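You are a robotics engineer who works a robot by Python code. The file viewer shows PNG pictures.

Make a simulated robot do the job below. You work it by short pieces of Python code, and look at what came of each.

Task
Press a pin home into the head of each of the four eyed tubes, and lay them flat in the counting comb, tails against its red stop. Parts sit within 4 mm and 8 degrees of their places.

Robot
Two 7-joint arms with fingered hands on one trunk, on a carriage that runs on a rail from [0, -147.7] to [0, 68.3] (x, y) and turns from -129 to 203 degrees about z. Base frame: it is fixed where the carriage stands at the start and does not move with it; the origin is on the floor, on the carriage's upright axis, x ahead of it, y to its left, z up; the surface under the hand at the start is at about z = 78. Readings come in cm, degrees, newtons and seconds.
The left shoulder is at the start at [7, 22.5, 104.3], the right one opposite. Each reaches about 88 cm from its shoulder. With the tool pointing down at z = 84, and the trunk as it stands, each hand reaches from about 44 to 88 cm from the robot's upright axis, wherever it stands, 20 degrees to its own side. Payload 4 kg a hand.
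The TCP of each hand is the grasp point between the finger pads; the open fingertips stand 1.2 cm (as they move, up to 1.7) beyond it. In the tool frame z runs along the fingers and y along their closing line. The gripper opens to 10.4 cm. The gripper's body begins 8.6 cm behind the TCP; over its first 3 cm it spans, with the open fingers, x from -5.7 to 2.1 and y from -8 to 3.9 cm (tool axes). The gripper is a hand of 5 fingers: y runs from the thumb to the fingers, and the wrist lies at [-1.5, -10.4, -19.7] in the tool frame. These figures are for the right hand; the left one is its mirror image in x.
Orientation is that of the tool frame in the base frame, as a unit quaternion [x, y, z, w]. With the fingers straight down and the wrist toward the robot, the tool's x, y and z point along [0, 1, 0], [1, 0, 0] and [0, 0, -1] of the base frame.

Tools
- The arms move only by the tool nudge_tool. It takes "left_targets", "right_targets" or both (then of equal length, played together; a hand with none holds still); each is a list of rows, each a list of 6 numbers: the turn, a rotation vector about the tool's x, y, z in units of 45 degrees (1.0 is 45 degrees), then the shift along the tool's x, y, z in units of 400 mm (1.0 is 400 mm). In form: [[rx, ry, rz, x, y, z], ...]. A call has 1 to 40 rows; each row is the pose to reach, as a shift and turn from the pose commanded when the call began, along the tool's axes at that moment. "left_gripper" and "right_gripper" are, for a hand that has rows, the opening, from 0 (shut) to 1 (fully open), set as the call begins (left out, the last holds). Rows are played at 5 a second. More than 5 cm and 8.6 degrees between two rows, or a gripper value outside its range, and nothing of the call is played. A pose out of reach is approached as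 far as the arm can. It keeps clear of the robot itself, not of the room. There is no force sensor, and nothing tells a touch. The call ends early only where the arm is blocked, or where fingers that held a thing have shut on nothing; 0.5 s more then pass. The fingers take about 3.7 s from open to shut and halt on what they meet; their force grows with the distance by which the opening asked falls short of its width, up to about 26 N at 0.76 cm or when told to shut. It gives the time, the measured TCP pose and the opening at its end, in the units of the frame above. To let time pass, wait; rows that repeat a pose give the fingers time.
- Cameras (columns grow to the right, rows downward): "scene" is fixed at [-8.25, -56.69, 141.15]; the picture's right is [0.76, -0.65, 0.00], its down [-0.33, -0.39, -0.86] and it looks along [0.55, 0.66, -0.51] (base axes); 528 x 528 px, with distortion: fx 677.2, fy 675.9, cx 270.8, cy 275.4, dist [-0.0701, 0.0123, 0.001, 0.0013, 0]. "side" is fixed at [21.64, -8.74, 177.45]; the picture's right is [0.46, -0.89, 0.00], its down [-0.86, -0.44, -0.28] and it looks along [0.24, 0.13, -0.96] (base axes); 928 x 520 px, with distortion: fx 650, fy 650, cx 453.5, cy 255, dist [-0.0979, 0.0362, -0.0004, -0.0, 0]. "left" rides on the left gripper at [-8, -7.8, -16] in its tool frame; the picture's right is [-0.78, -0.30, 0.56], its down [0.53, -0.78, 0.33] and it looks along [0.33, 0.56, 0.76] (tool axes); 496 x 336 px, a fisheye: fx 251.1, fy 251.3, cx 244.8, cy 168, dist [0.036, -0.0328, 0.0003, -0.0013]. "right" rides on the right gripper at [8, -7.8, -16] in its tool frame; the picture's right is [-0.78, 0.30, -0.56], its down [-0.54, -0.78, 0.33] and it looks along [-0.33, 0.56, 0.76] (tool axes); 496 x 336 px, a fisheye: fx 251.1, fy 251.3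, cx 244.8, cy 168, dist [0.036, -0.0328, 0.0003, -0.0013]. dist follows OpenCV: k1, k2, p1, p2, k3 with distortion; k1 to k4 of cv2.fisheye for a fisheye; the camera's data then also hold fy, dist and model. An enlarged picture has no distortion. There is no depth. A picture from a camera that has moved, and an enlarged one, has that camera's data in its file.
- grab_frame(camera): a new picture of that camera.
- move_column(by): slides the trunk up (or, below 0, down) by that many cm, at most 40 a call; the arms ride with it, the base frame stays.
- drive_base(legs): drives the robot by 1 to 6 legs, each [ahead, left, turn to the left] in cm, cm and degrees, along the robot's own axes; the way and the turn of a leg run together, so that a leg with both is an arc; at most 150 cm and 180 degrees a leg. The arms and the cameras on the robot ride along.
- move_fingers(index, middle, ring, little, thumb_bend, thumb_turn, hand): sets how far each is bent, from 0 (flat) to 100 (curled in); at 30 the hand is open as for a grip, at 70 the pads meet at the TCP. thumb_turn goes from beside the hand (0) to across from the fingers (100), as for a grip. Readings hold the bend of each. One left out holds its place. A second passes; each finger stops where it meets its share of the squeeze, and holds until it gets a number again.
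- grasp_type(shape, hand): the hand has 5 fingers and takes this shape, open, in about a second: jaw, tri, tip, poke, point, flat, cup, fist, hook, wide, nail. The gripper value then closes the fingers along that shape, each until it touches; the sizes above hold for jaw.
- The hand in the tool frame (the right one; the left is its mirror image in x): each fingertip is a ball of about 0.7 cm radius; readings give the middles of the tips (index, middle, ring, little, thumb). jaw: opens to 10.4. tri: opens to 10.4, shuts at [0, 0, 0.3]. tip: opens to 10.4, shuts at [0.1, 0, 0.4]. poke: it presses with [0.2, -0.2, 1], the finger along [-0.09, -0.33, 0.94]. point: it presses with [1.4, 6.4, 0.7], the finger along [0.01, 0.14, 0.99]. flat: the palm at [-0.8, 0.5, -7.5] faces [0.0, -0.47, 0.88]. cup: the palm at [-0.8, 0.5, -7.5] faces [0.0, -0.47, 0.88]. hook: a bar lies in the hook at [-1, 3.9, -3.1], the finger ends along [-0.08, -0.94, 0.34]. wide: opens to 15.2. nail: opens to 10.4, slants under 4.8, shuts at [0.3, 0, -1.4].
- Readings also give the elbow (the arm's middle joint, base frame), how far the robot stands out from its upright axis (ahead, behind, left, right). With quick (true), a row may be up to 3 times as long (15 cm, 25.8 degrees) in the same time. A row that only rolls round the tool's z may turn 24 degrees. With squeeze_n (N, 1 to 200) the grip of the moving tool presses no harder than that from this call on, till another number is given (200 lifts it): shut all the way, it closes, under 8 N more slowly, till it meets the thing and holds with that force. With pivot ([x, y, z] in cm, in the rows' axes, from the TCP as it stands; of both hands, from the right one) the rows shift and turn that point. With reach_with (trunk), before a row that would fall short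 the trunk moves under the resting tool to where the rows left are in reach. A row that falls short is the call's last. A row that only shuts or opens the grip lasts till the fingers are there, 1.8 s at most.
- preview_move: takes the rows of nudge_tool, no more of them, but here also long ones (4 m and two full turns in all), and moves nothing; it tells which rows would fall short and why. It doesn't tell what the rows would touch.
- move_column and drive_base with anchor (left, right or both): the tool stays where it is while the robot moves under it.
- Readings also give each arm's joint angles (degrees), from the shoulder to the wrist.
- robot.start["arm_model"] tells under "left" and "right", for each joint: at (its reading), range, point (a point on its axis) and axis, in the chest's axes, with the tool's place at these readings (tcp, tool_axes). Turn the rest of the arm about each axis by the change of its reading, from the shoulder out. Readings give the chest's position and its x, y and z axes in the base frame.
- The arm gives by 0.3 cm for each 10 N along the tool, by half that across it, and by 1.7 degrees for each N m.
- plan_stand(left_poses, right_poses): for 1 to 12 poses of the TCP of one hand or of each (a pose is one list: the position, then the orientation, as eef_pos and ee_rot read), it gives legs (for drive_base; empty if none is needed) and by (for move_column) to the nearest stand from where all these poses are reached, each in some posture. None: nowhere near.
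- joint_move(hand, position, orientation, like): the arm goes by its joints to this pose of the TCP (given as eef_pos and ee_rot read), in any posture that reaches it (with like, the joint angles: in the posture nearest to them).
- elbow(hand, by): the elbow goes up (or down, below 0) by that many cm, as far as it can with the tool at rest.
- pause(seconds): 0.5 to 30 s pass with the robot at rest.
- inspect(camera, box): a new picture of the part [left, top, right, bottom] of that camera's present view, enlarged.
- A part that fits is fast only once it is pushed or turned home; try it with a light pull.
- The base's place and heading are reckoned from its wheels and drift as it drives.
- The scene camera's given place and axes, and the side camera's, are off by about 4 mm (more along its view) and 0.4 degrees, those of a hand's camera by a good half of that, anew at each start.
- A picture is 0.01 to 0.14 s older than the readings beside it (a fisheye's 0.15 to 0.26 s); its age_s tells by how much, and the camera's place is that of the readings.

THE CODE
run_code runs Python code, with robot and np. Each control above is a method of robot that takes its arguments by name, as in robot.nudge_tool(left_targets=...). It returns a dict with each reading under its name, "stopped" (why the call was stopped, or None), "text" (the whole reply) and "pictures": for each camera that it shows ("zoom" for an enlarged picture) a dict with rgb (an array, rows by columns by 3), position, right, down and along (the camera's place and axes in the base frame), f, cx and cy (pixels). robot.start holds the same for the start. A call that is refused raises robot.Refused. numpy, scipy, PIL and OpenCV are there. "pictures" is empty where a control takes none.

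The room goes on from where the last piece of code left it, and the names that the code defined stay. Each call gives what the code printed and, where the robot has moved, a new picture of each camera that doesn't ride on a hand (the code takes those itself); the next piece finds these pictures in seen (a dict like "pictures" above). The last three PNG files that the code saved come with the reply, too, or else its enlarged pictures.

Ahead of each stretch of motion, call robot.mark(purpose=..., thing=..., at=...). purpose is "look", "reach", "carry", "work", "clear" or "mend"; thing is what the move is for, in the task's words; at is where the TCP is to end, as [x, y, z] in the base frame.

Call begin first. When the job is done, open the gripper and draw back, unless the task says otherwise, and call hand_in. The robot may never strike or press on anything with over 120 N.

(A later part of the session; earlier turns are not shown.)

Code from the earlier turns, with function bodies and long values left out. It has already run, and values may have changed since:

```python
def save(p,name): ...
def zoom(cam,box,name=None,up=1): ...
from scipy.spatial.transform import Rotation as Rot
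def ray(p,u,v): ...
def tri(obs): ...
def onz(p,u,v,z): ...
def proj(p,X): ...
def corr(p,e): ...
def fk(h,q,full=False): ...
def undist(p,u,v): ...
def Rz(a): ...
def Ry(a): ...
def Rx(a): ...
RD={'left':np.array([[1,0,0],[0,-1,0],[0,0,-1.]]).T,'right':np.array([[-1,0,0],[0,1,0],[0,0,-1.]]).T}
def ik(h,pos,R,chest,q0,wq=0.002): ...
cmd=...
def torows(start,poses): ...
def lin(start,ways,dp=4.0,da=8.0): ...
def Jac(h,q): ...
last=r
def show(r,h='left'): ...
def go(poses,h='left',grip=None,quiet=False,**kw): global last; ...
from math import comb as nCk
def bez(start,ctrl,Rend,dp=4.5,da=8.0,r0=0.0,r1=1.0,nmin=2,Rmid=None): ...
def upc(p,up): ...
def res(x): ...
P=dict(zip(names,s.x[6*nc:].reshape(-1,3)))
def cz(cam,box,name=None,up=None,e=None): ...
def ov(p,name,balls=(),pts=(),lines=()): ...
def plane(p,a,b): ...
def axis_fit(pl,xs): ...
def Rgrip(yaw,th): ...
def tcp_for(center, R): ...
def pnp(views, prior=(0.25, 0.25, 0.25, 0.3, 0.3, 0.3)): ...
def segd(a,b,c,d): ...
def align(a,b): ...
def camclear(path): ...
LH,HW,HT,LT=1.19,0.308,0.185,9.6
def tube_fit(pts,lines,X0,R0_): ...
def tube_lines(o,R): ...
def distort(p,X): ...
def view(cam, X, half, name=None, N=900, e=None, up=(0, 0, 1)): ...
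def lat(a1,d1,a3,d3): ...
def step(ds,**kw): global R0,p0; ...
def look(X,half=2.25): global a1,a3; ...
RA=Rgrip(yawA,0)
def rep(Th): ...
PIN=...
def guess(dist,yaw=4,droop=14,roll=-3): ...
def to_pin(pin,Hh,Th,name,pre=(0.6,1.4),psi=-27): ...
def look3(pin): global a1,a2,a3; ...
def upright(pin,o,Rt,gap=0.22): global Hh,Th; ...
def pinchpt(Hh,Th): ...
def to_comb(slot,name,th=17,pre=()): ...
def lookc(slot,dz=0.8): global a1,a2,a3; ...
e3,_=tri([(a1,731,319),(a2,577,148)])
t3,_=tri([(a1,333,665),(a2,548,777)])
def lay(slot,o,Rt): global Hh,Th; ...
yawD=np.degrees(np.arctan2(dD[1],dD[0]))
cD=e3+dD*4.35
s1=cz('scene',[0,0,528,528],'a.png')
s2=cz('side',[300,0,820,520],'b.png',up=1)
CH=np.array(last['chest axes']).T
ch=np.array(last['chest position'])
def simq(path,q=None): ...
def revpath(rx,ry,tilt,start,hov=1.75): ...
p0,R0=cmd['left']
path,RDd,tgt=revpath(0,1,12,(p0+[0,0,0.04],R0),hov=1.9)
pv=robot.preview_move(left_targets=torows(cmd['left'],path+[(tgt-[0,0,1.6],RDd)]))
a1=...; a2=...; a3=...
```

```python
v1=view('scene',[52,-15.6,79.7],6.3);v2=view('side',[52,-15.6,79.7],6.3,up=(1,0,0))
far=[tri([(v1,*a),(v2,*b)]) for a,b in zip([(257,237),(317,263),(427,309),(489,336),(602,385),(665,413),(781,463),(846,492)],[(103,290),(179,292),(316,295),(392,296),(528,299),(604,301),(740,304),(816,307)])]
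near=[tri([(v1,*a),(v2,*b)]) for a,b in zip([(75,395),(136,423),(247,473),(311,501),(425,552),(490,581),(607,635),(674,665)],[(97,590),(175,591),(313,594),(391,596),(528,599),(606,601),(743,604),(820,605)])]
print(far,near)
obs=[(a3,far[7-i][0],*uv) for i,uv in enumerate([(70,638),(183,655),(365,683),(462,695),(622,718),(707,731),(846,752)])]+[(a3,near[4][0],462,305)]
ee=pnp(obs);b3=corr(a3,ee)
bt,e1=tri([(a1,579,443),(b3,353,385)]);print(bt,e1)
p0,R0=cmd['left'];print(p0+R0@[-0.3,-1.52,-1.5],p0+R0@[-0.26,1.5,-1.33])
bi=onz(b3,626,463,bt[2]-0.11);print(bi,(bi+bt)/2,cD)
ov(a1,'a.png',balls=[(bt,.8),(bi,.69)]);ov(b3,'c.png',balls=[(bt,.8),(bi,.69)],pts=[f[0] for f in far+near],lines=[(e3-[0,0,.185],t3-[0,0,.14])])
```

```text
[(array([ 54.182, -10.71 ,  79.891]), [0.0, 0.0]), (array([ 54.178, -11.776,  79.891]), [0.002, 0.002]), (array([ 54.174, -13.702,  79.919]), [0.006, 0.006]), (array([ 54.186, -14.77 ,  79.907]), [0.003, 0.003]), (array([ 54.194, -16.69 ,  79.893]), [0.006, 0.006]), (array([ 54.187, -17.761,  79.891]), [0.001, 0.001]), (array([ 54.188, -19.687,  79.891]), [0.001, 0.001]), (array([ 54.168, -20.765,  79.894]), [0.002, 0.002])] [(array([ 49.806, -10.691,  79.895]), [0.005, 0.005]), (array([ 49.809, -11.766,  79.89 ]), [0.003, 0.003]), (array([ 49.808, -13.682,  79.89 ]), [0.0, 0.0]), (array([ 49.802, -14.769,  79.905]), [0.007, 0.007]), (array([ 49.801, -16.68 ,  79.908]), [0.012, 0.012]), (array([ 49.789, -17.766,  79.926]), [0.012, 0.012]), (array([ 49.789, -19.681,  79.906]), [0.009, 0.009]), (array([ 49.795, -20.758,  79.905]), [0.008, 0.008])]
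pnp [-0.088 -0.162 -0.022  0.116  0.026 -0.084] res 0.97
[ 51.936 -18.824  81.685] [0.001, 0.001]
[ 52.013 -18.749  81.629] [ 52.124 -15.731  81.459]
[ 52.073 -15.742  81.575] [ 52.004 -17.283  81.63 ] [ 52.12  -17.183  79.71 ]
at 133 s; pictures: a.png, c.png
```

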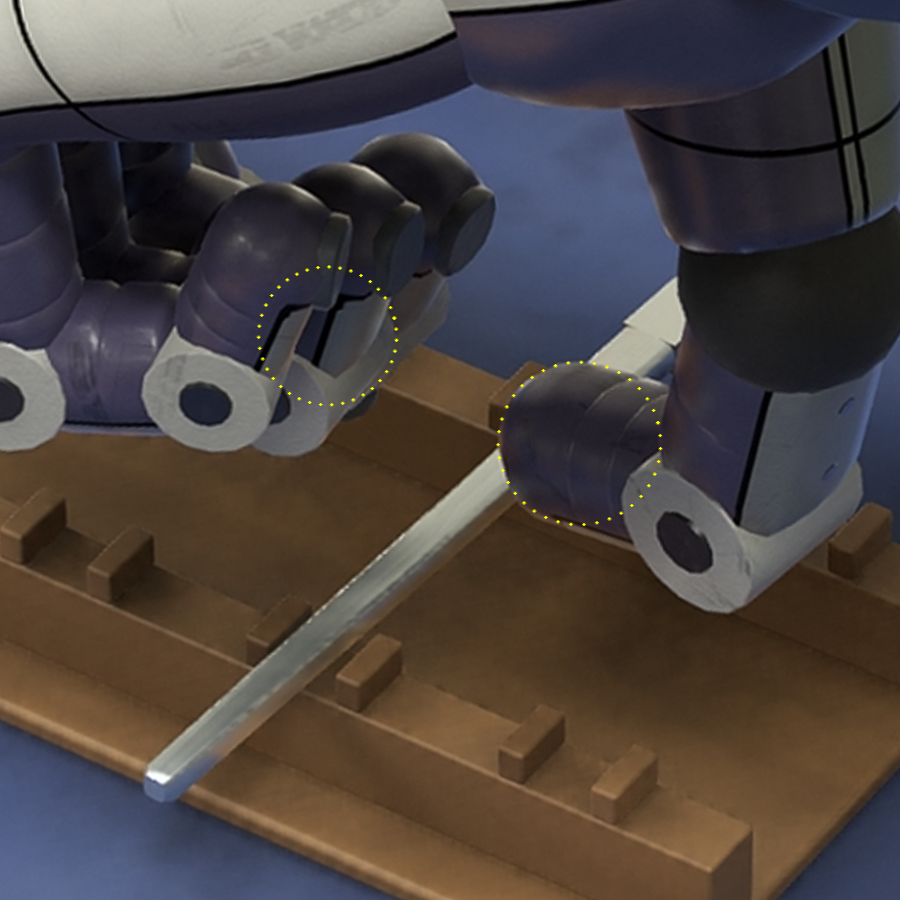

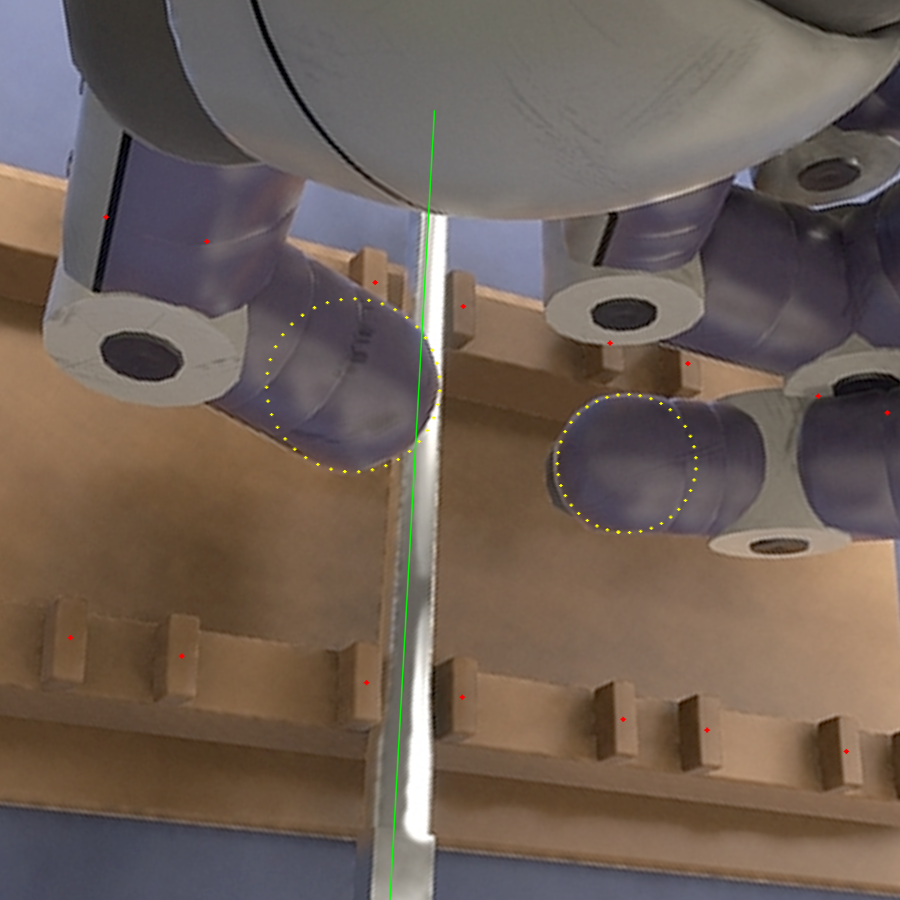

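```python
step([[0.05,0.1,-0.75],[0.08,0.17,-1.28],[0.08,0.17,-1.45]])
go([(p0,R0)],grip=0,squeeze_n=5)
X=cD+[0,0,0.3]
a1=view('scene',X,5.5,'a.png');a3=view('left',X,5.5,'c.png',up=(-1,0,0))
```

```text
t 134.0 stopped None pos [51.89, -17.08, 78.6] cmd [ 51.894 -17.048  78.674] drot [0.14 0.08 0.05]
  w 1.56 tips [[-0.24, 1.47, -1.36], [0.9, -0.36, -4.73], [-0.36, -1.49, -1.55]] q [69.1, -6.4, -92.2, 50.4, 63.9, -112.9, 165.6] elbow [41.44, 2.49, 105.92] chest [-0.06, -0.01, 117.99]
t 135.3 stopped None pos [51.9, -17.07, 78.64] cmd [ 51.894 -17.048  78.674] drot [0.14 0.08 0.05]
  w 0.26 tips [[-0.4, 0.58, -1.4], [0.91, -0.22, -5.04], [-0.24, -1.07, -1.52]] q [69.2, -6.3, -92.2, 50.5, 63.9, -113.0, 165.6] elbow [41.74, 2.78, 105.71] chest [-0.07, -0.01, 118.0]
at 135 s; pictures: scene, side, a.png, c.png
```

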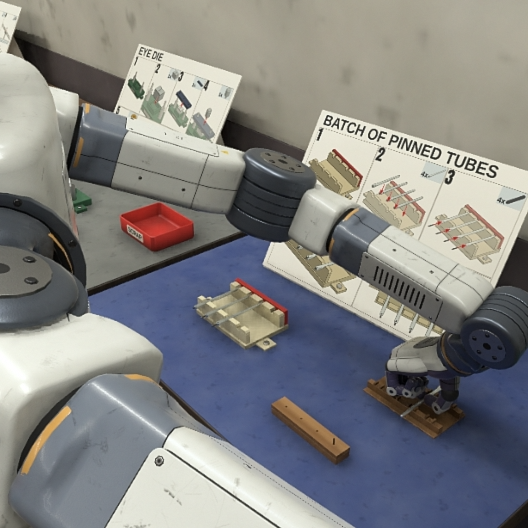

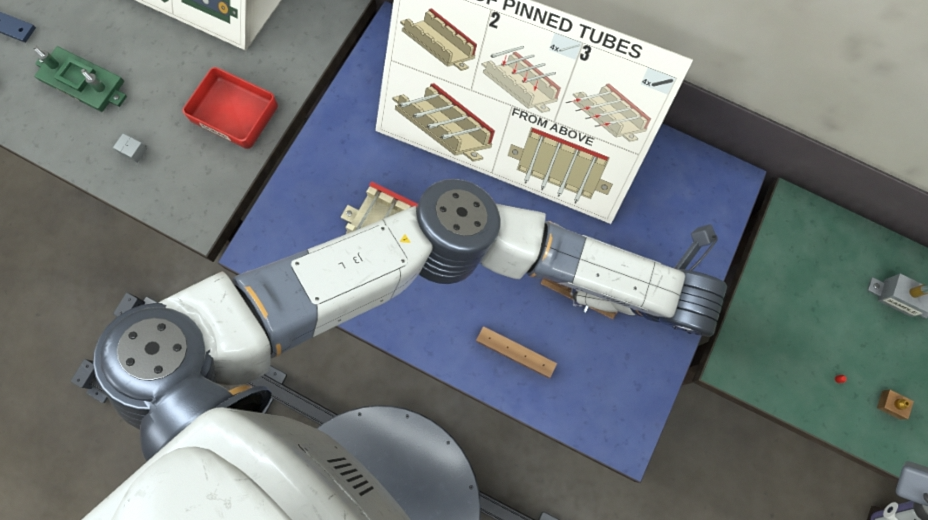

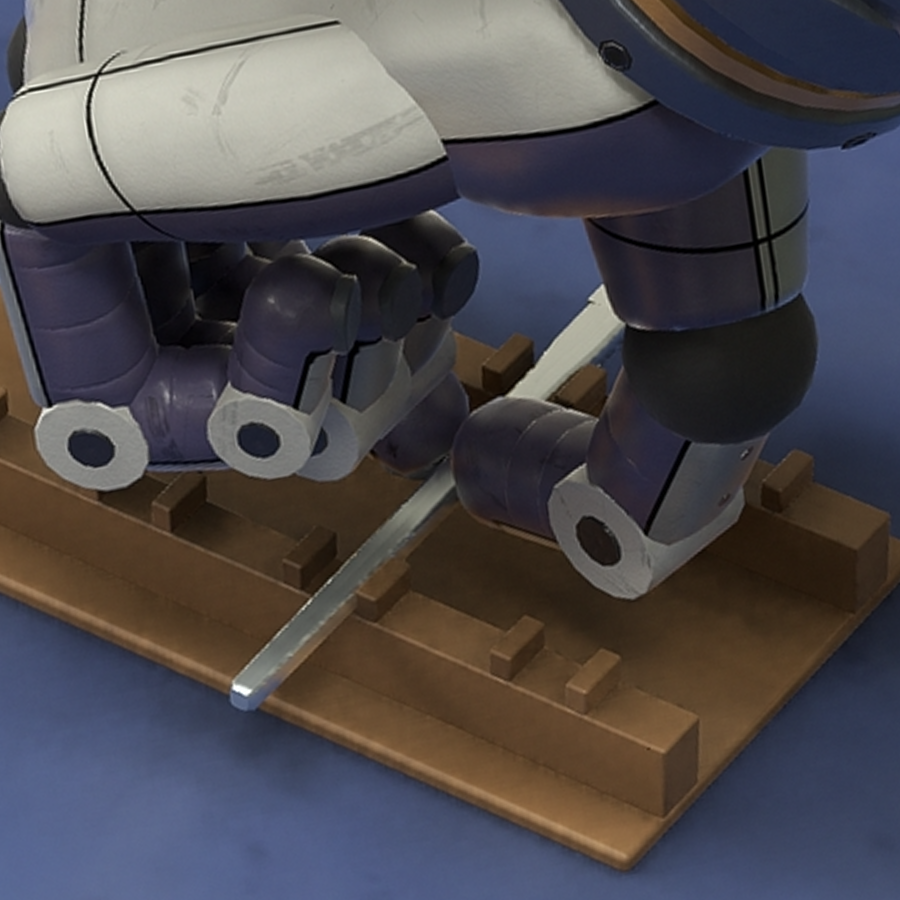

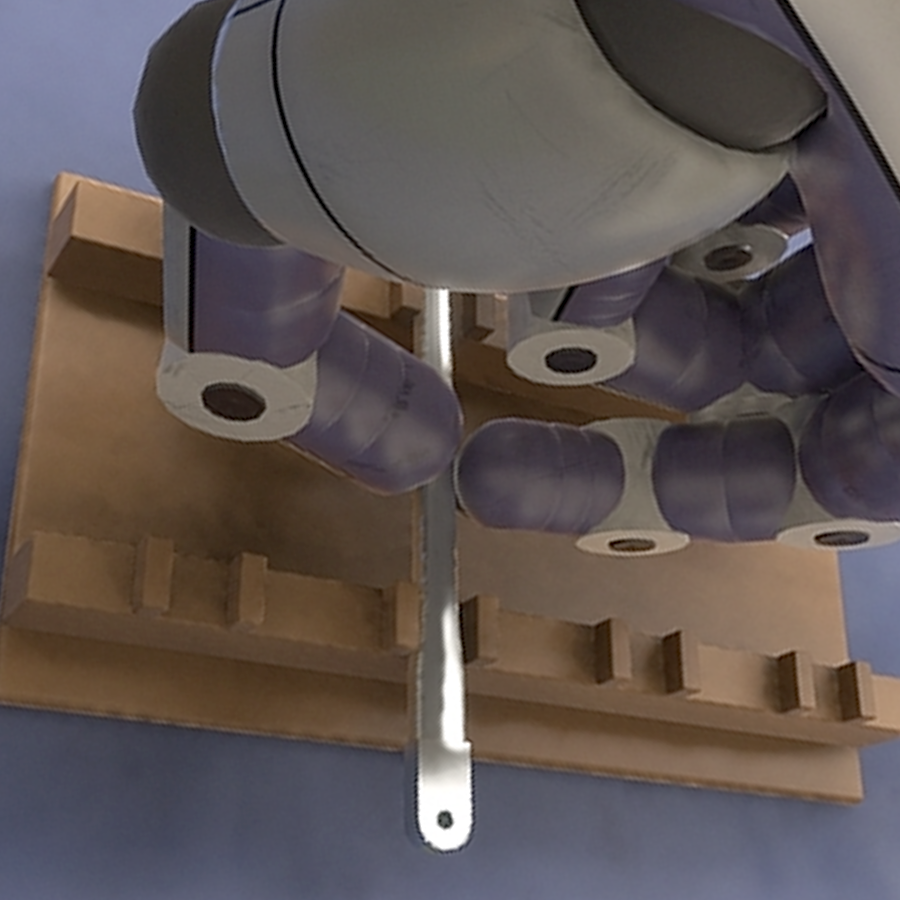

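```python
Hh,Th=guess(4.65,yaw=3.5,droop=19,roll=2);Hh=Hh+[0.05,0,0.2]
pin=P['pintop4'];p0,R0=cmd['left'];psi=-27
Rp=Rz(psi)@Ry(-90)@RD['left']@align(Th[:,0],[1,0,0]);tgt=pin+[0,0,0.8]-Rp@Hh
A0=Rz(-yawD)@R0;A1=Rz(-psi)@Rp;rv=Rot.from_matrix(A1@A0.T).as_rotvec()
Rm=lambda x:Rz(yawD+(psi-yawD)*(1-(1-x)**1.25))@Rot.from_rotvec(rv*np.clip((x-.35)/.65,0,1)**1.6).as_matrix()@A0
up=[(p0+[0,0,z],R0) for z in (0.6,1.4,2.2)];s=up[-1]
path=up+bez(s,[s[0]+[0,0,7],[46,-4,87],tgt+[4,3,2.2],tgt],Rp,r0=0.015,r1=0.98,da=8.4,dp=3,Rmid=Rm) if 0 else None
def bez2(start,ctrl,Rm,n,ease=0.3):
    Pn=np.array([start[0]]+list(ctrl),float);k=len(Pn)-1;u=np.arange(n+1)/n;s=(1-ease)*u+ease*(3*u**2-2*u**3)
    ps_=sum(nCk(k,i)*((1-s)**(k-i)*s**i)[:,None]*Pn[i] for i in range(k+1));Rs=[Rm(x) for x in s]
    print('max step',np.linalg.norm(np.diff(ps_,axis=0),axis=1).max(),np.round([np.degrees(Rot.from_matrix(a.T@b).magnitude()) for a,b in zip(Rs,Rs[1:])],1))
    return list(zip(ps_[1:],Rs[1:]))
path=up+bez2(s,[s[0]+[0,0,6.5],[46,-5,86],tgt+[4,3,2.2],tgt],Rm,35,ease=0.55)
full=path+[(tgt-[0,0,2.3],Rp)]
print(len(path),camclear(full))
for (p,R),(q,e,pts) in list(zip(full,simq(full))):
    print(p.round(1),'head',(p+R@Hh).round(1),q.round(0),round(e,2),'el',pts[3].round(0),'wr',pts[5].round(0))
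print(robot.preview_move(left_targets=torows(cmd['left'],full))['text'])
```

```text
max step 0.7566007602149653 [3.6 4.2 4.8 5.4 5.8 6.3 6.7 7.  7.3 7.6 7.7 7.9 8.  8.  8.1 8.2 8.2 8.2 8.1 8.1 8.  7.8 7.7 7.4 7.2 6.9 6.6 6.2 5.8 5.4 4.9 4.4 3.9 3.3 2.7]
38 [16.3 17.1 17.9 18.2 18.6 19.1 19.5 19.9 20.4 20.8 21.2 21.6 21.9 22.3 22.5 22.8 23.  23.  22.9 22.7 22.3 21.8 21.2 20.5 19.6 18.7 17.7 16.7 15.5 14.2 12.9
 11.5 10.2  8.8  7.5  6.3  5.2  4.3  2.7]
[ 51.9 -17.   79.3] head [ 56.6 -17.8  78.5] [  70.   -6.  -92.   52.   64. -114.  166.] 0.0 el [ 42.   3. 106.] wr [ 50. -27.  99.]
[ 51.9 -17.   80.1] head [ 56.6 -17.8  79.3] [  70.   -5.  -91.   53.   65. -115.  166.] 0.0 el [ 42.   3. 107.] wr [ 50. -27. 100.]
[ 51.9 -17.   80.9] head [ 56.6 -17.8  80.1] [  71.   -5.  -92.   54.   66. -115.  167.] 0.0 el [ 42.   3. 107.] wr [ 50. -27. 101.]
[ 51.9 -17.   81.2] head [ 56.5 -18.   80.5] [  72.   -4.  -93.   56.   65. -115.  165.] 0.0 el [ 43.   4. 107.] wr [ 49. -27. 101.]
[ 51.9 -17.   81.6] head [ 56.4 -18.3  80.9] [  73.   -3.  -93.   60.   65. -115.  163.] 0.0 el [ 43.   4. 108.] wr [ 48. -27. 101.]
[ 51.8 -16.9  82.1] head [ 56.2 -18.6  81.3] [  73.   -2.  -94.   63.   64. -114.  160.] 0.0 el [ 44.   5. 108.] wr [ 47. -26. 102.]
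[ 51.7 -16.7  82.5] head [ 56.  -18.9  81.8] [  74.   -0.  -96.   67.   63. -113.  157.] 0.0 el [ 44.   6. 109.] wr [ 46. -26. 102.]
[ 51.6 -16.5  83. ] head [ 55.6 -19.1  82.2] [  75.    1.  -97.   72.   62. -112.  154.] 0.0 el [ 45.   6. 109.] wr [ 45. -25. 103.]
[ 51.4 -16.2  83.4] head [ 55.1 -19.2  82.7] [  76.    3.  -98.   77.   60. -111.  151.] 0.0 el [ 45.   7. 110.] wr [ 44. -24. 103.]
[ 51.2 -15.9  83.8] head [ 54.5 -19.3  83.1] [  78.    5.  -99.   82.   59. -109.  148.] 0.0 el [ 46.   8. 110.] wr [ 43. -23. 104.]
[ 51.  -15.4  84.2] head [ 53.8 -19.2  83.5] [  79.    7. -101.   87.   57. -107.  144.] 0.0 el [ 46.  10. 111.] wr [ 42. -21. 104.]
[ 50.6 -15.   84.6] head [ 53.  -19.1  83.9] [  80.   10. -102.   92.   56. -105.  140.] 0.0 el [ 47.  11. 112.] wr [ 41. -20. 104.]
[ 50.3 -14.5  84.9] head [ 52.1 -18.9  84.2] [  82.   12. -103.   97.   53. -102.  136.] 0.0 el [ 47.  12. 113.] wr [ 40. -18. 105.]
[ 49.8 -14.   85.3] head [ 51.1 -18.6  84.5] [  83.   15. -105.  102.   51.  -99.  131.] 0.0 el [ 48.  14. 113.] wr [ 39. -16. 105.]
[ 49.4 -13.5  85.6] head [ 50.  -18.2  84.8] [  84.   17. -106.  106.   49.  -95.  127.] 0.0 el [ 48.  15. 114.] wr [ 39. -14. 105.]
[ 48.9 -13.   85.8] head [ 48.8 -17.7  85.1] [  86.   20. -108.  110.   46.  -91.  122.] 0.0 el [ 48.  17. 115.] wr [ 38. -12. 106.]
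[ 48.3 -12.5  86. ] head [ 47.6 -17.2  85.3] [  87.   23. -109.  114.   44.  -87.  117.] 0.0 el [ 48.  19. 116.] wr [ 38. -10. 106.]
[ 47.8 -12.1  86.2] head [ 46.4 -16.6  85.4] [  88.   25. -111.  116.   43.  -83.  111.] 0.0 el [ 48.  20. 116.] wr [ 38.  -9. 106.]
[ 47.2 -11.7  86.4] head [ 45.2 -16.   85.4] [  90.   26. -112.  119.   41.  -79.  105.] 0.0 el [ 48.  20. 117.] wr [ 37.  -8. 106.]
[ 46.5 -11.5  86.6] head [ 44.  -15.4  85.4] [  92.   27. -114.  121.   40.  -76.   99.] 0.0 el [ 48.  21. 118.] wr [ 37.  -7. 106.]
[ 45.9 -11.3  86.7] head [ 42.9 -14.8  85.3] [  93.   27. -116.  122.   39.  -74.   93.] 0.0 el [ 48.  21. 119.] wr [ 37.  -6. 106.]
[ 45.3 -11.2  86.8] head [ 41.9 -14.2  85.2] [  95.   27. -118.  124.   37.  -71.   88.] 0.0 el [ 48.  21. 120.] wr [ 36.  -6. 106.]
[ 44.6 -11.2  86.9] head [ 41.  -13.7  85. ] [  96.   26. -120.  125.   35.  -70.   83.] 0.0 el [ 48.  21. 120.] wr [ 35.  -5. 106.]
[ 44.  -11.3  87. ] head [ 40.2 -13.2  84.8] [  97.   25. -122.  127.   33.  -68.   79.] 0.0 el [ 48.  20. 121.] wr [ 34.  -5. 106.]
[ 43.3 -11.5  87.1] head [ 39.5 -12.9  84.6] [  98.   24. -124.  128.   29.  -68.   76.] 0.0 el [ 48.  20. 121.] wr [ 33.  -4. 106.]
[ 42.7 -11.7  87.1] head [ 38.9 -12.7  84.4] [  99.   23. -125.  130.   25.  -67.   73.] 0.0 el [ 48.  19. 122.] wr [ 32.  -4. 105.]
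[ 42.1 -12.1  87.1] head [ 38.4 -12.5  84.1] [  99.   21. -128.  131.   21.  -68.   70.] 0.0 el [ 48.  18. 122.] wr [ 31.  -3. 105.]
[ 41.6 -12.4  87.1] head [ 38.1 -12.5  83.8] [  99.   20. -130.  132.   15.  -68.   68.] 0.0 el [ 48.  17. 122.] wr [ 31.  -3. 104.]
[ 41.  -12.8  87.1] head [ 37.8 -12.6  83.6] [  99.   19. -132.  133.   10.  -69.   66.] 0.0 el [ 48.  17. 122.] wr [ 30.  -2. 103.]
[ 40.5 -13.2  87.1] head [ 37.6 -12.7  83.3] [  98.   17. -134.  134.    4.  -71.   64.] 0.0 el [ 48.  16. 121.] wr [ 29.  -2. 102.]
[ 40.  -13.6  87. ] head [ 37.4 -13.   83. ] [  97.   16. -136.  134.   -3.  -72.   63.] 0.0 el [ 48.  15. 121.] wr [ 28.  -1. 101.]
[ 39.6 -14.   86.9] head [ 37.3 -13.3  82.8] [  96.   15. -139.  134.   -9.  -74.   61.] 0.0 el [ 48.  15. 120.] wr [ 28.  -0. 100.]
[ 39.1 -14.4  86.8] head [ 37.3 -13.6  82.5] [  95.   14. -141.  134.  -15.  -75.   60.] 0.0 el [ 48.  14. 119.] wr [27.  0. 99.]
[ 38.8 -14.8  86.7] head [ 37.2 -14.   82.3] [  94.   13. -143.  133.  -20.  -77.   59.] 0.0 el [ 48.  13. 119.] wr [27.  1. 98.]
[ 38.4 -15.1  86.6] head [ 37.1 -14.3  82. ] [  93.   12. -145.  132.  -25.  -79.   58.] 0.0 el [ 48.  13. 118.] wr [27.  1. 97.]
[ 38.1 -15.3  86.5] head [ 37.1 -14.6  81.8] [  91.   11. -147.  131.  -30.  -80.   57.] 0.0 el [ 48.  13. 117.] wr [27.  2. 95.]
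[ 37.8 -15.6  86.4] head [ 37.  -14.9  81.7] [  89.   12. -147.  130.  -34.  -81.   54.] 0.0 el [ 48.  13. 116.] wr [26.  2. 94.]
[ 37.6 -15.7  86.2] head [ 37.  -15.2  81.5] [  87.   13. -147.  129.  -37.  -82.   52.] 0.0 el [ 48.  13. 114.] wr [26.  2. 93.]
[ 37.6 -15.7  83.9] head [ 37.  -15.2  79.2] [  83.   13. -147.  126.  -40.  -81.   52.] 0.0 el [ 47.  14. 112.] wr [26.  2. 91.]
left hand would fall short: row 31, 32, 33, 34, 35, 36, 37, 38, 39 (row 31: joint 6, 7 at its end (1 is at the shoulder); short by 0.4 cm and 209.0 degrees; another posture of the arm reaches the last pose; with reach_with the robot looks for a place from which the rows are in reach)
left fingertips at the last pose, as now bent (base frame): [[36.1, -15.6, 84.0], [33.8, -13.3, 86.4], [33.8, -12.7, 88.2], [33.7, -12.5, 89.4], [36.7, -14.0, 84.2]]
at 135 s; pictures: scene, side
```

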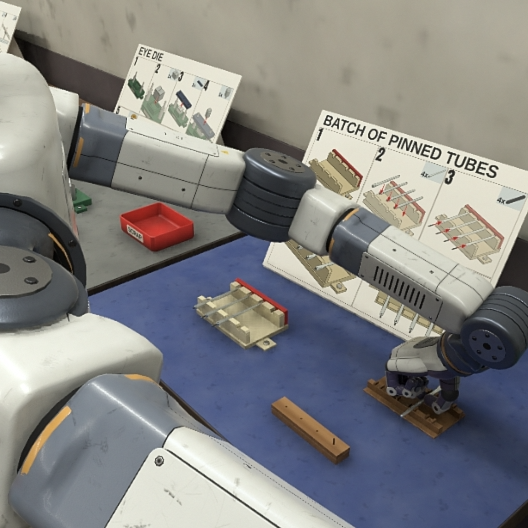

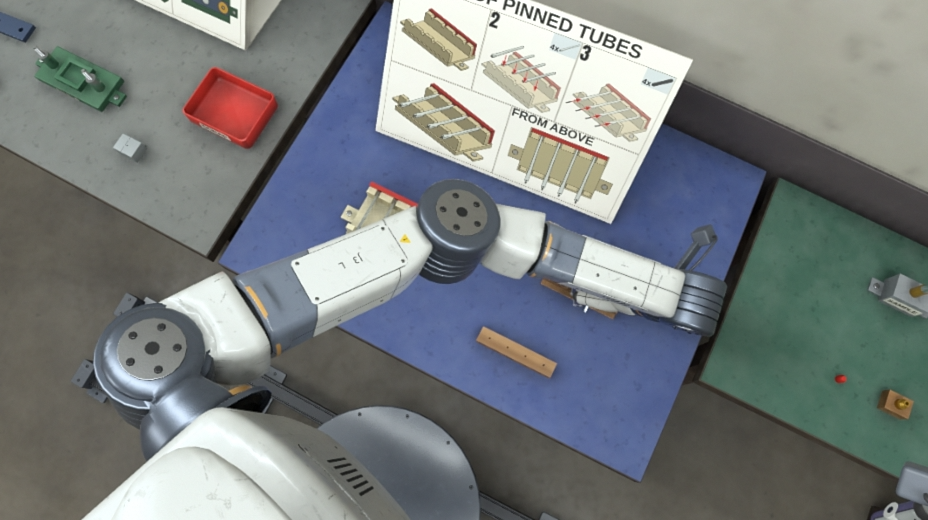

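```python
def torows(start,poses):
    p0,R0=start;out=[];prev=np.zeros(3)
    for p,R in poses:
        v=np.degrees(Rot.from_matrix(R0.T@R).as_rotvec());n=np.linalg.norm(v)
        if n>1e-6:
            w=v*(n-360)/n
            if np.linalg.norm(w-prev)<np.linalg.norm(v-prev): v=w
        prev=v;out.append(list(map(float,np.r_[v/45,R0.T@(np.array(p)-p0)/40])))
    return out
pv=robot.preview_move(left_targets=torows(cmd['left'],full));print(pv['text'])
if 'every row is in reach' in pv['text']:
    robot.mark(purpose='carry',thing='fourth eyed tube to its pin',at=list(map(float,tgt)))
    try:
        go(path);robot.pause(seconds=0.5);look3(pin)
    except robot.Refused as ex: print('REFUSED',ex)
```

```text
every row is in reach
left fingertips at the last pose, as now bent (base frame): [[36.1, -15.6, 84.0], [33.8, -13.3, 86.4], [33.8, -12.7, 88.2], [33.7, -12.5, 89.4], [36.7, -14.0, 84.2]]
t 143.6 stopped None pos [37.53, -15.7, 86.23] cmd [ 37.601 -15.739  86.237] drot [ 0.18 -0.11 -0.15]
  w 0.02 tips [[-0.48, 0.51, -1.33], [0.91, -0.24, -5.74], [-0.37, -1.07, -1.51]] q [68.0, 31.2, -125.6, 129.5, -41.4, -64.6, 29.9] elbow [45.37, 24.96, 105.33] chest [-0.04, 0.04, 117.97]
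at 144 s; pictures: scene, side, a.png, c.png, b.png
```

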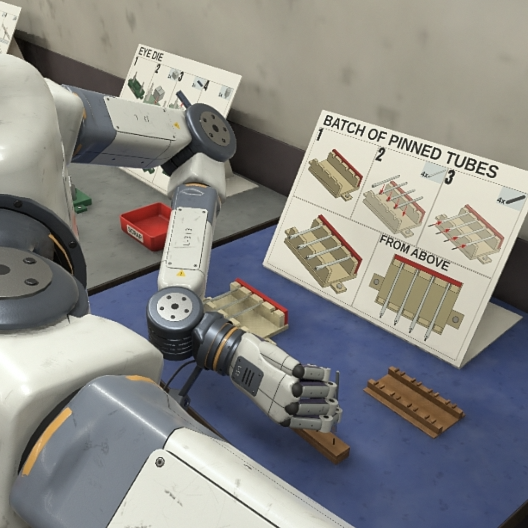

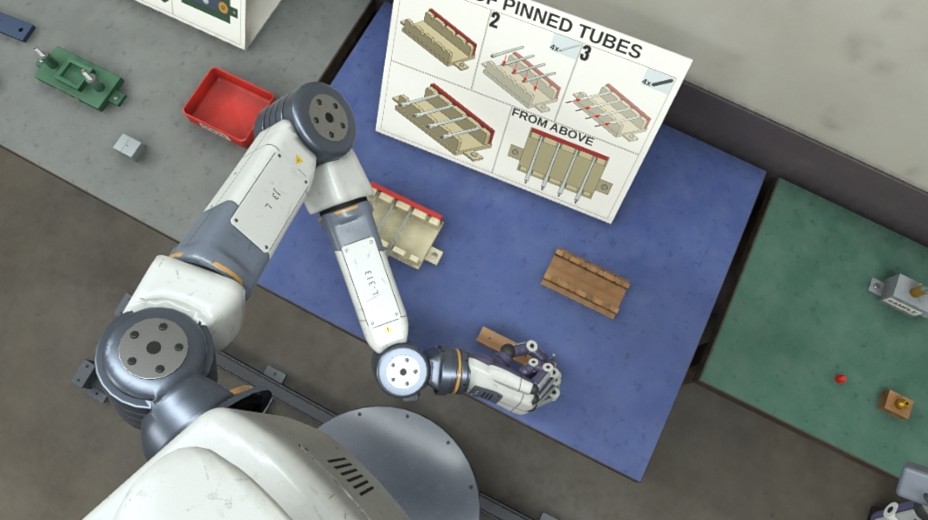

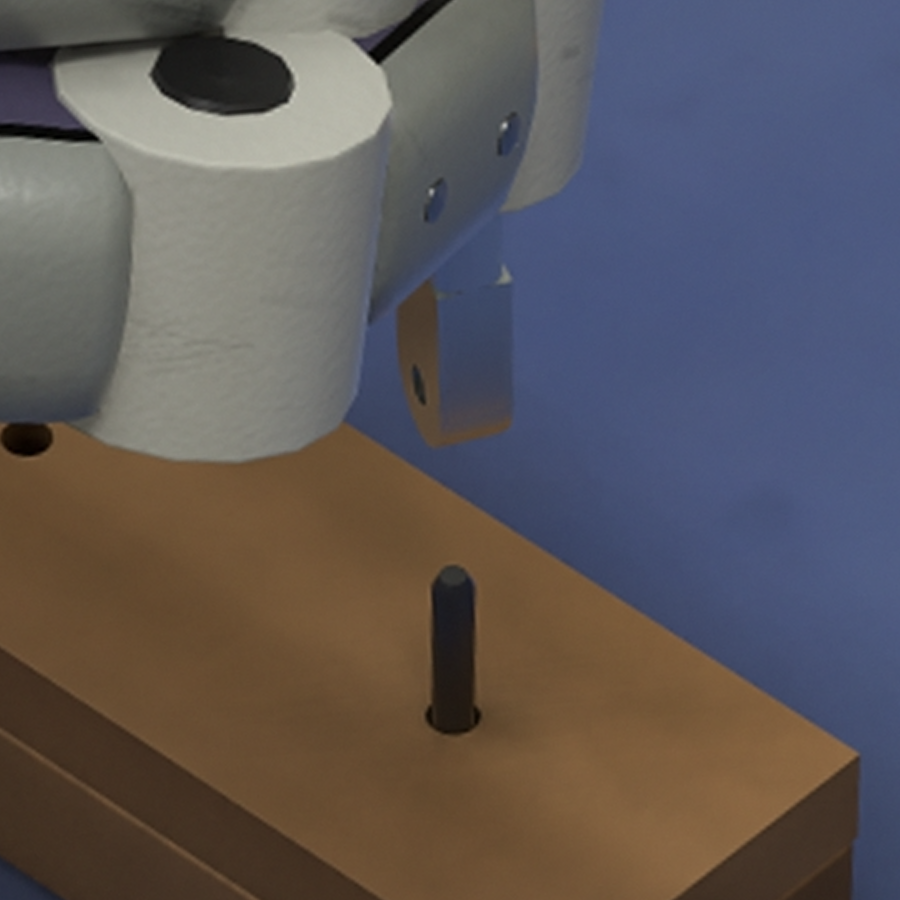

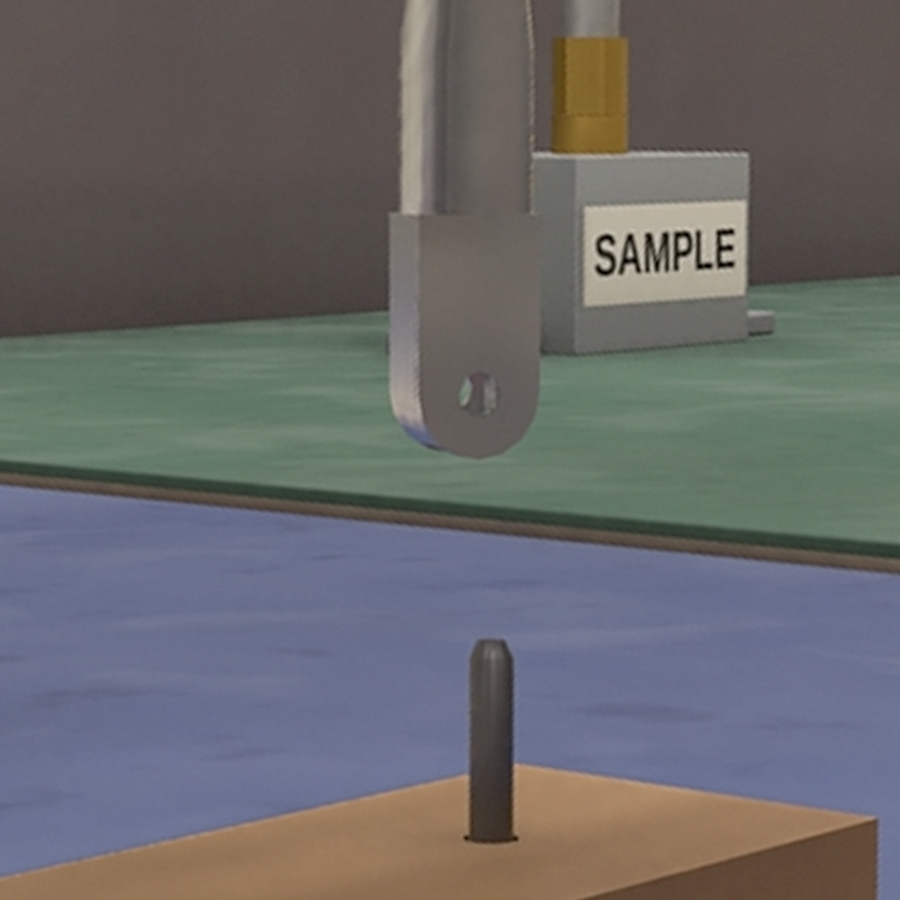

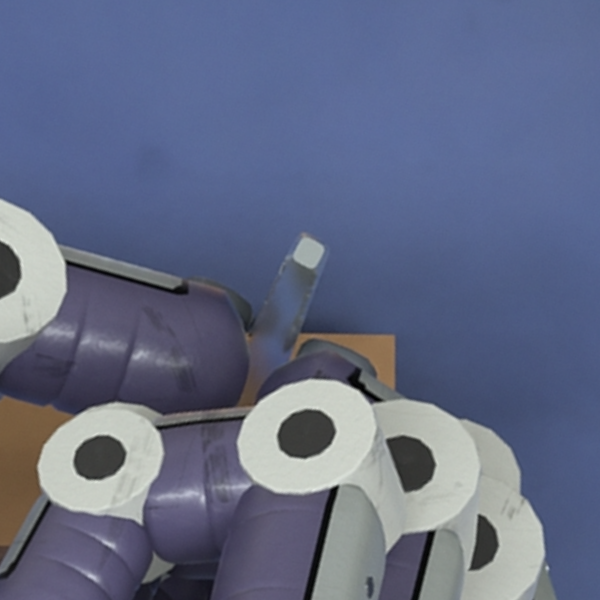

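```python
ee=pnp([(a3,P['pintop4'],492,640),(a3,P['pinbot4'],491,839),(a3,P['pinc4'],520,764),(a3,P['pinc3'],878,819)]);b3=corr(a3,ee)
p0,R0=cmd['left']
o,Rt=tube_fit([(a1,(HW,0,-HT),419,384),(a1,(LH,HW,-HT),439,296),(a1,(LH,HW,HT),512,282),(b3,(HW,0,-HT),479,394),(b3,(LH,HW,-HT),537,216),(b3,(LH,-HW,-HT),420,214),(b3,(LH,-HW,HT),390,214),(a2,(LT,0,0),308,252)],[],p0+R0@Hh,R0@Th)
print(o,o-pin,Rt[:,0]);rep(R0.T@Rt)
if np.linalg.norm((o-pin)[:2])<0.4 and Rt[2,0]>0.995:
    robot.mark(purpose='work',thing='press a pin into the fourth tube',at=list(map(float,cmd['left'][0]+[-0.1,-0.05,-1.9])))
    upright(pin+[0.01,-0.01,0],o,Rt,gap=0.2);look3(pin)
```

```text
pnp [-0.184 -0.048  0.068  0.062 -0.072 -0.06 ] res 0.71
fit res [ 0.005  0.011  0.003  0.014 -0.011 -0.008 -0.011 -0.001 -0.008 -0.01   0.001  0.007  0.007 -0.009  0.001 -0.001]
[ 37.139 -15.124  81.657] [0.128 0.081 0.956] [-0.01   0.003  1.   ]
in hand: yaw 3.4 droop 19.6 roll 0.4
[ 37.139 -15.124  81.657] [-0.01   0.003  1.   ] [-4.528 -0.609  0.835]
in hand: yaw 3.4 droop 19.6 roll 0.4
t 144.9 stopped None pos [37.57, -15.91, 85.5] cmd [ 37.529 -15.844  85.474] drot [-0.07  0.01 -0.06]
  w 0.02 tips [[-0.48, 0.51, -1.33], [0.91, -0.24, -5.74], [-0.37, -1.07, -1.51]] q [67.0, 30.9, -125.5, 128.2, -42.0, -64.0, 30.8] elbow [45.17, 24.58, 105.04] chest [-0.04, 0.04, 117.97]
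at 145 s; pictures: scene, side, a.png, c.png, b.png
```

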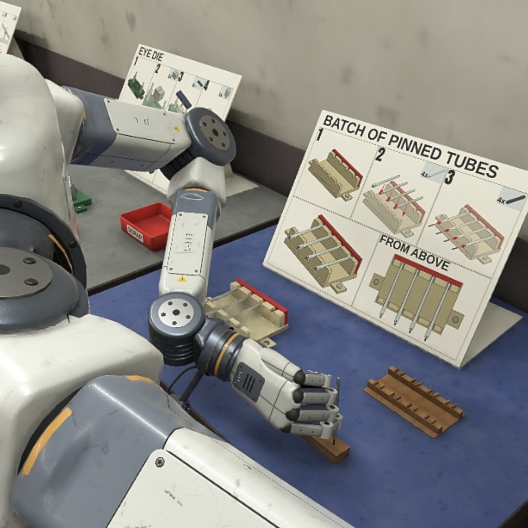

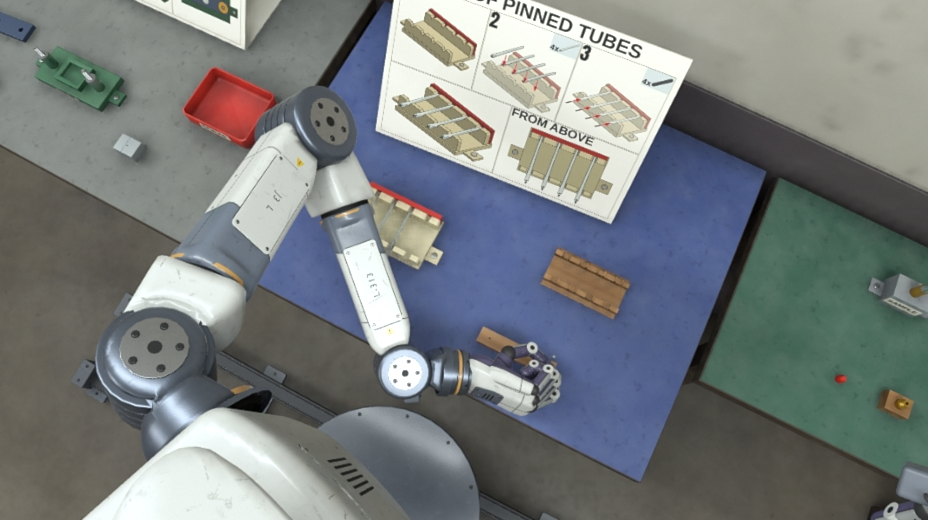

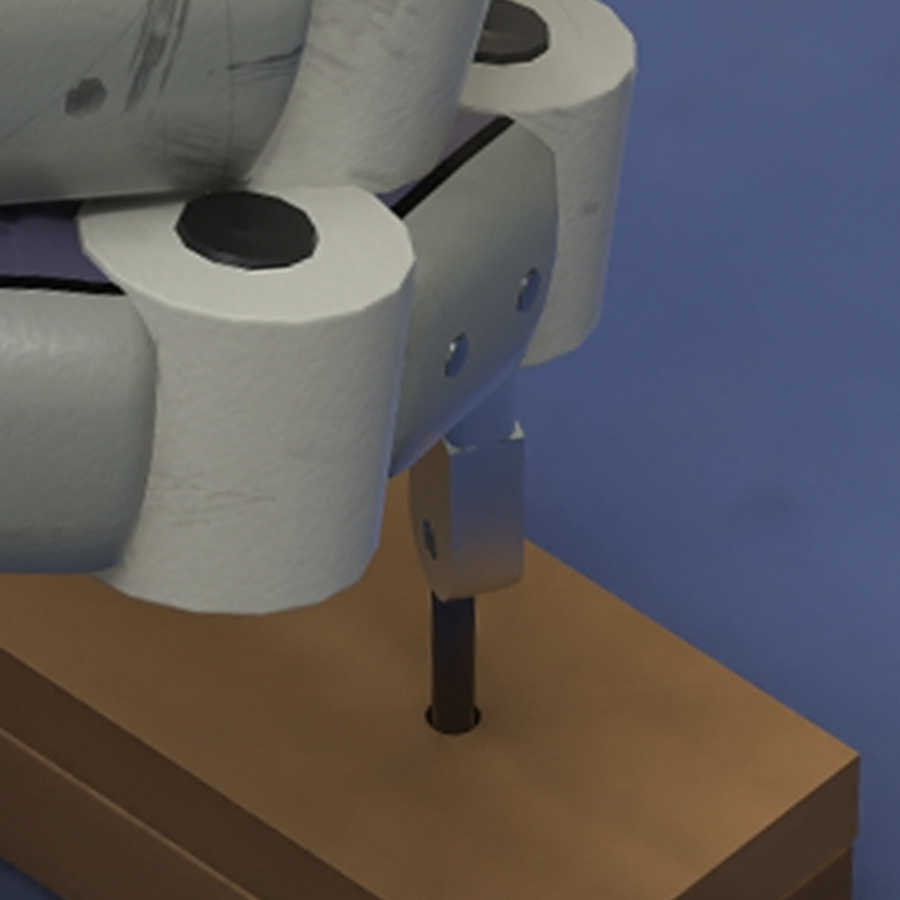

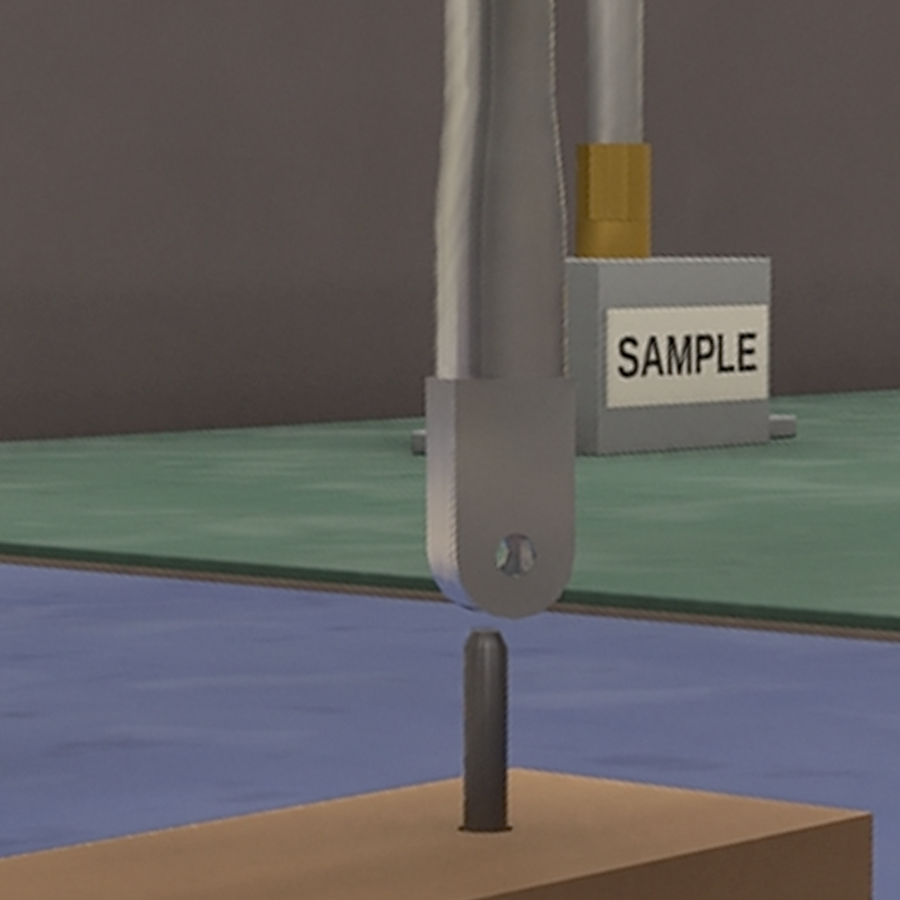

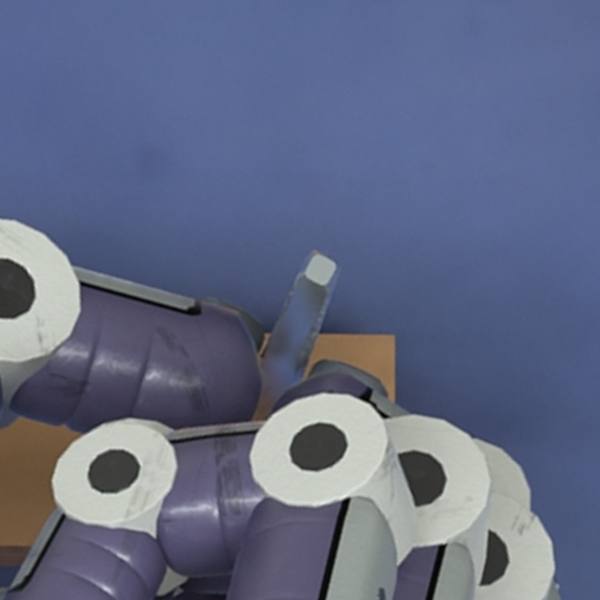

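```python
d=lat(a1,-14,a3,-15.5);print(d)
d*=0.8
step([d+[0,0,0.0],d+[0,0,-0.12],d+[0,0,-0.38]]);robot.pause(seconds=0.5);look3(pin)
```

```text
[0.012 0.106 0.   ]
t 146.3 stopped None pos [37.63, -15.72, 85.06] cmd [ 37.539 -15.759  85.094] drot [-0.07  0.01 -0.06]
  w 0.02 tips [[-0.48, 0.51, -1.33], [0.91, -0.24, -5.74], [-0.37, -1.07, -1.51]] q [66.6, 31.0, -125.6, 127.7, -42.7, -63.8, 31.2] elbow [45.16, 24.55, 105.04] chest [-0.04, 0.05, 117.97]
at 147 s; pictures: scene, side, a.png, c.png, b.png
```

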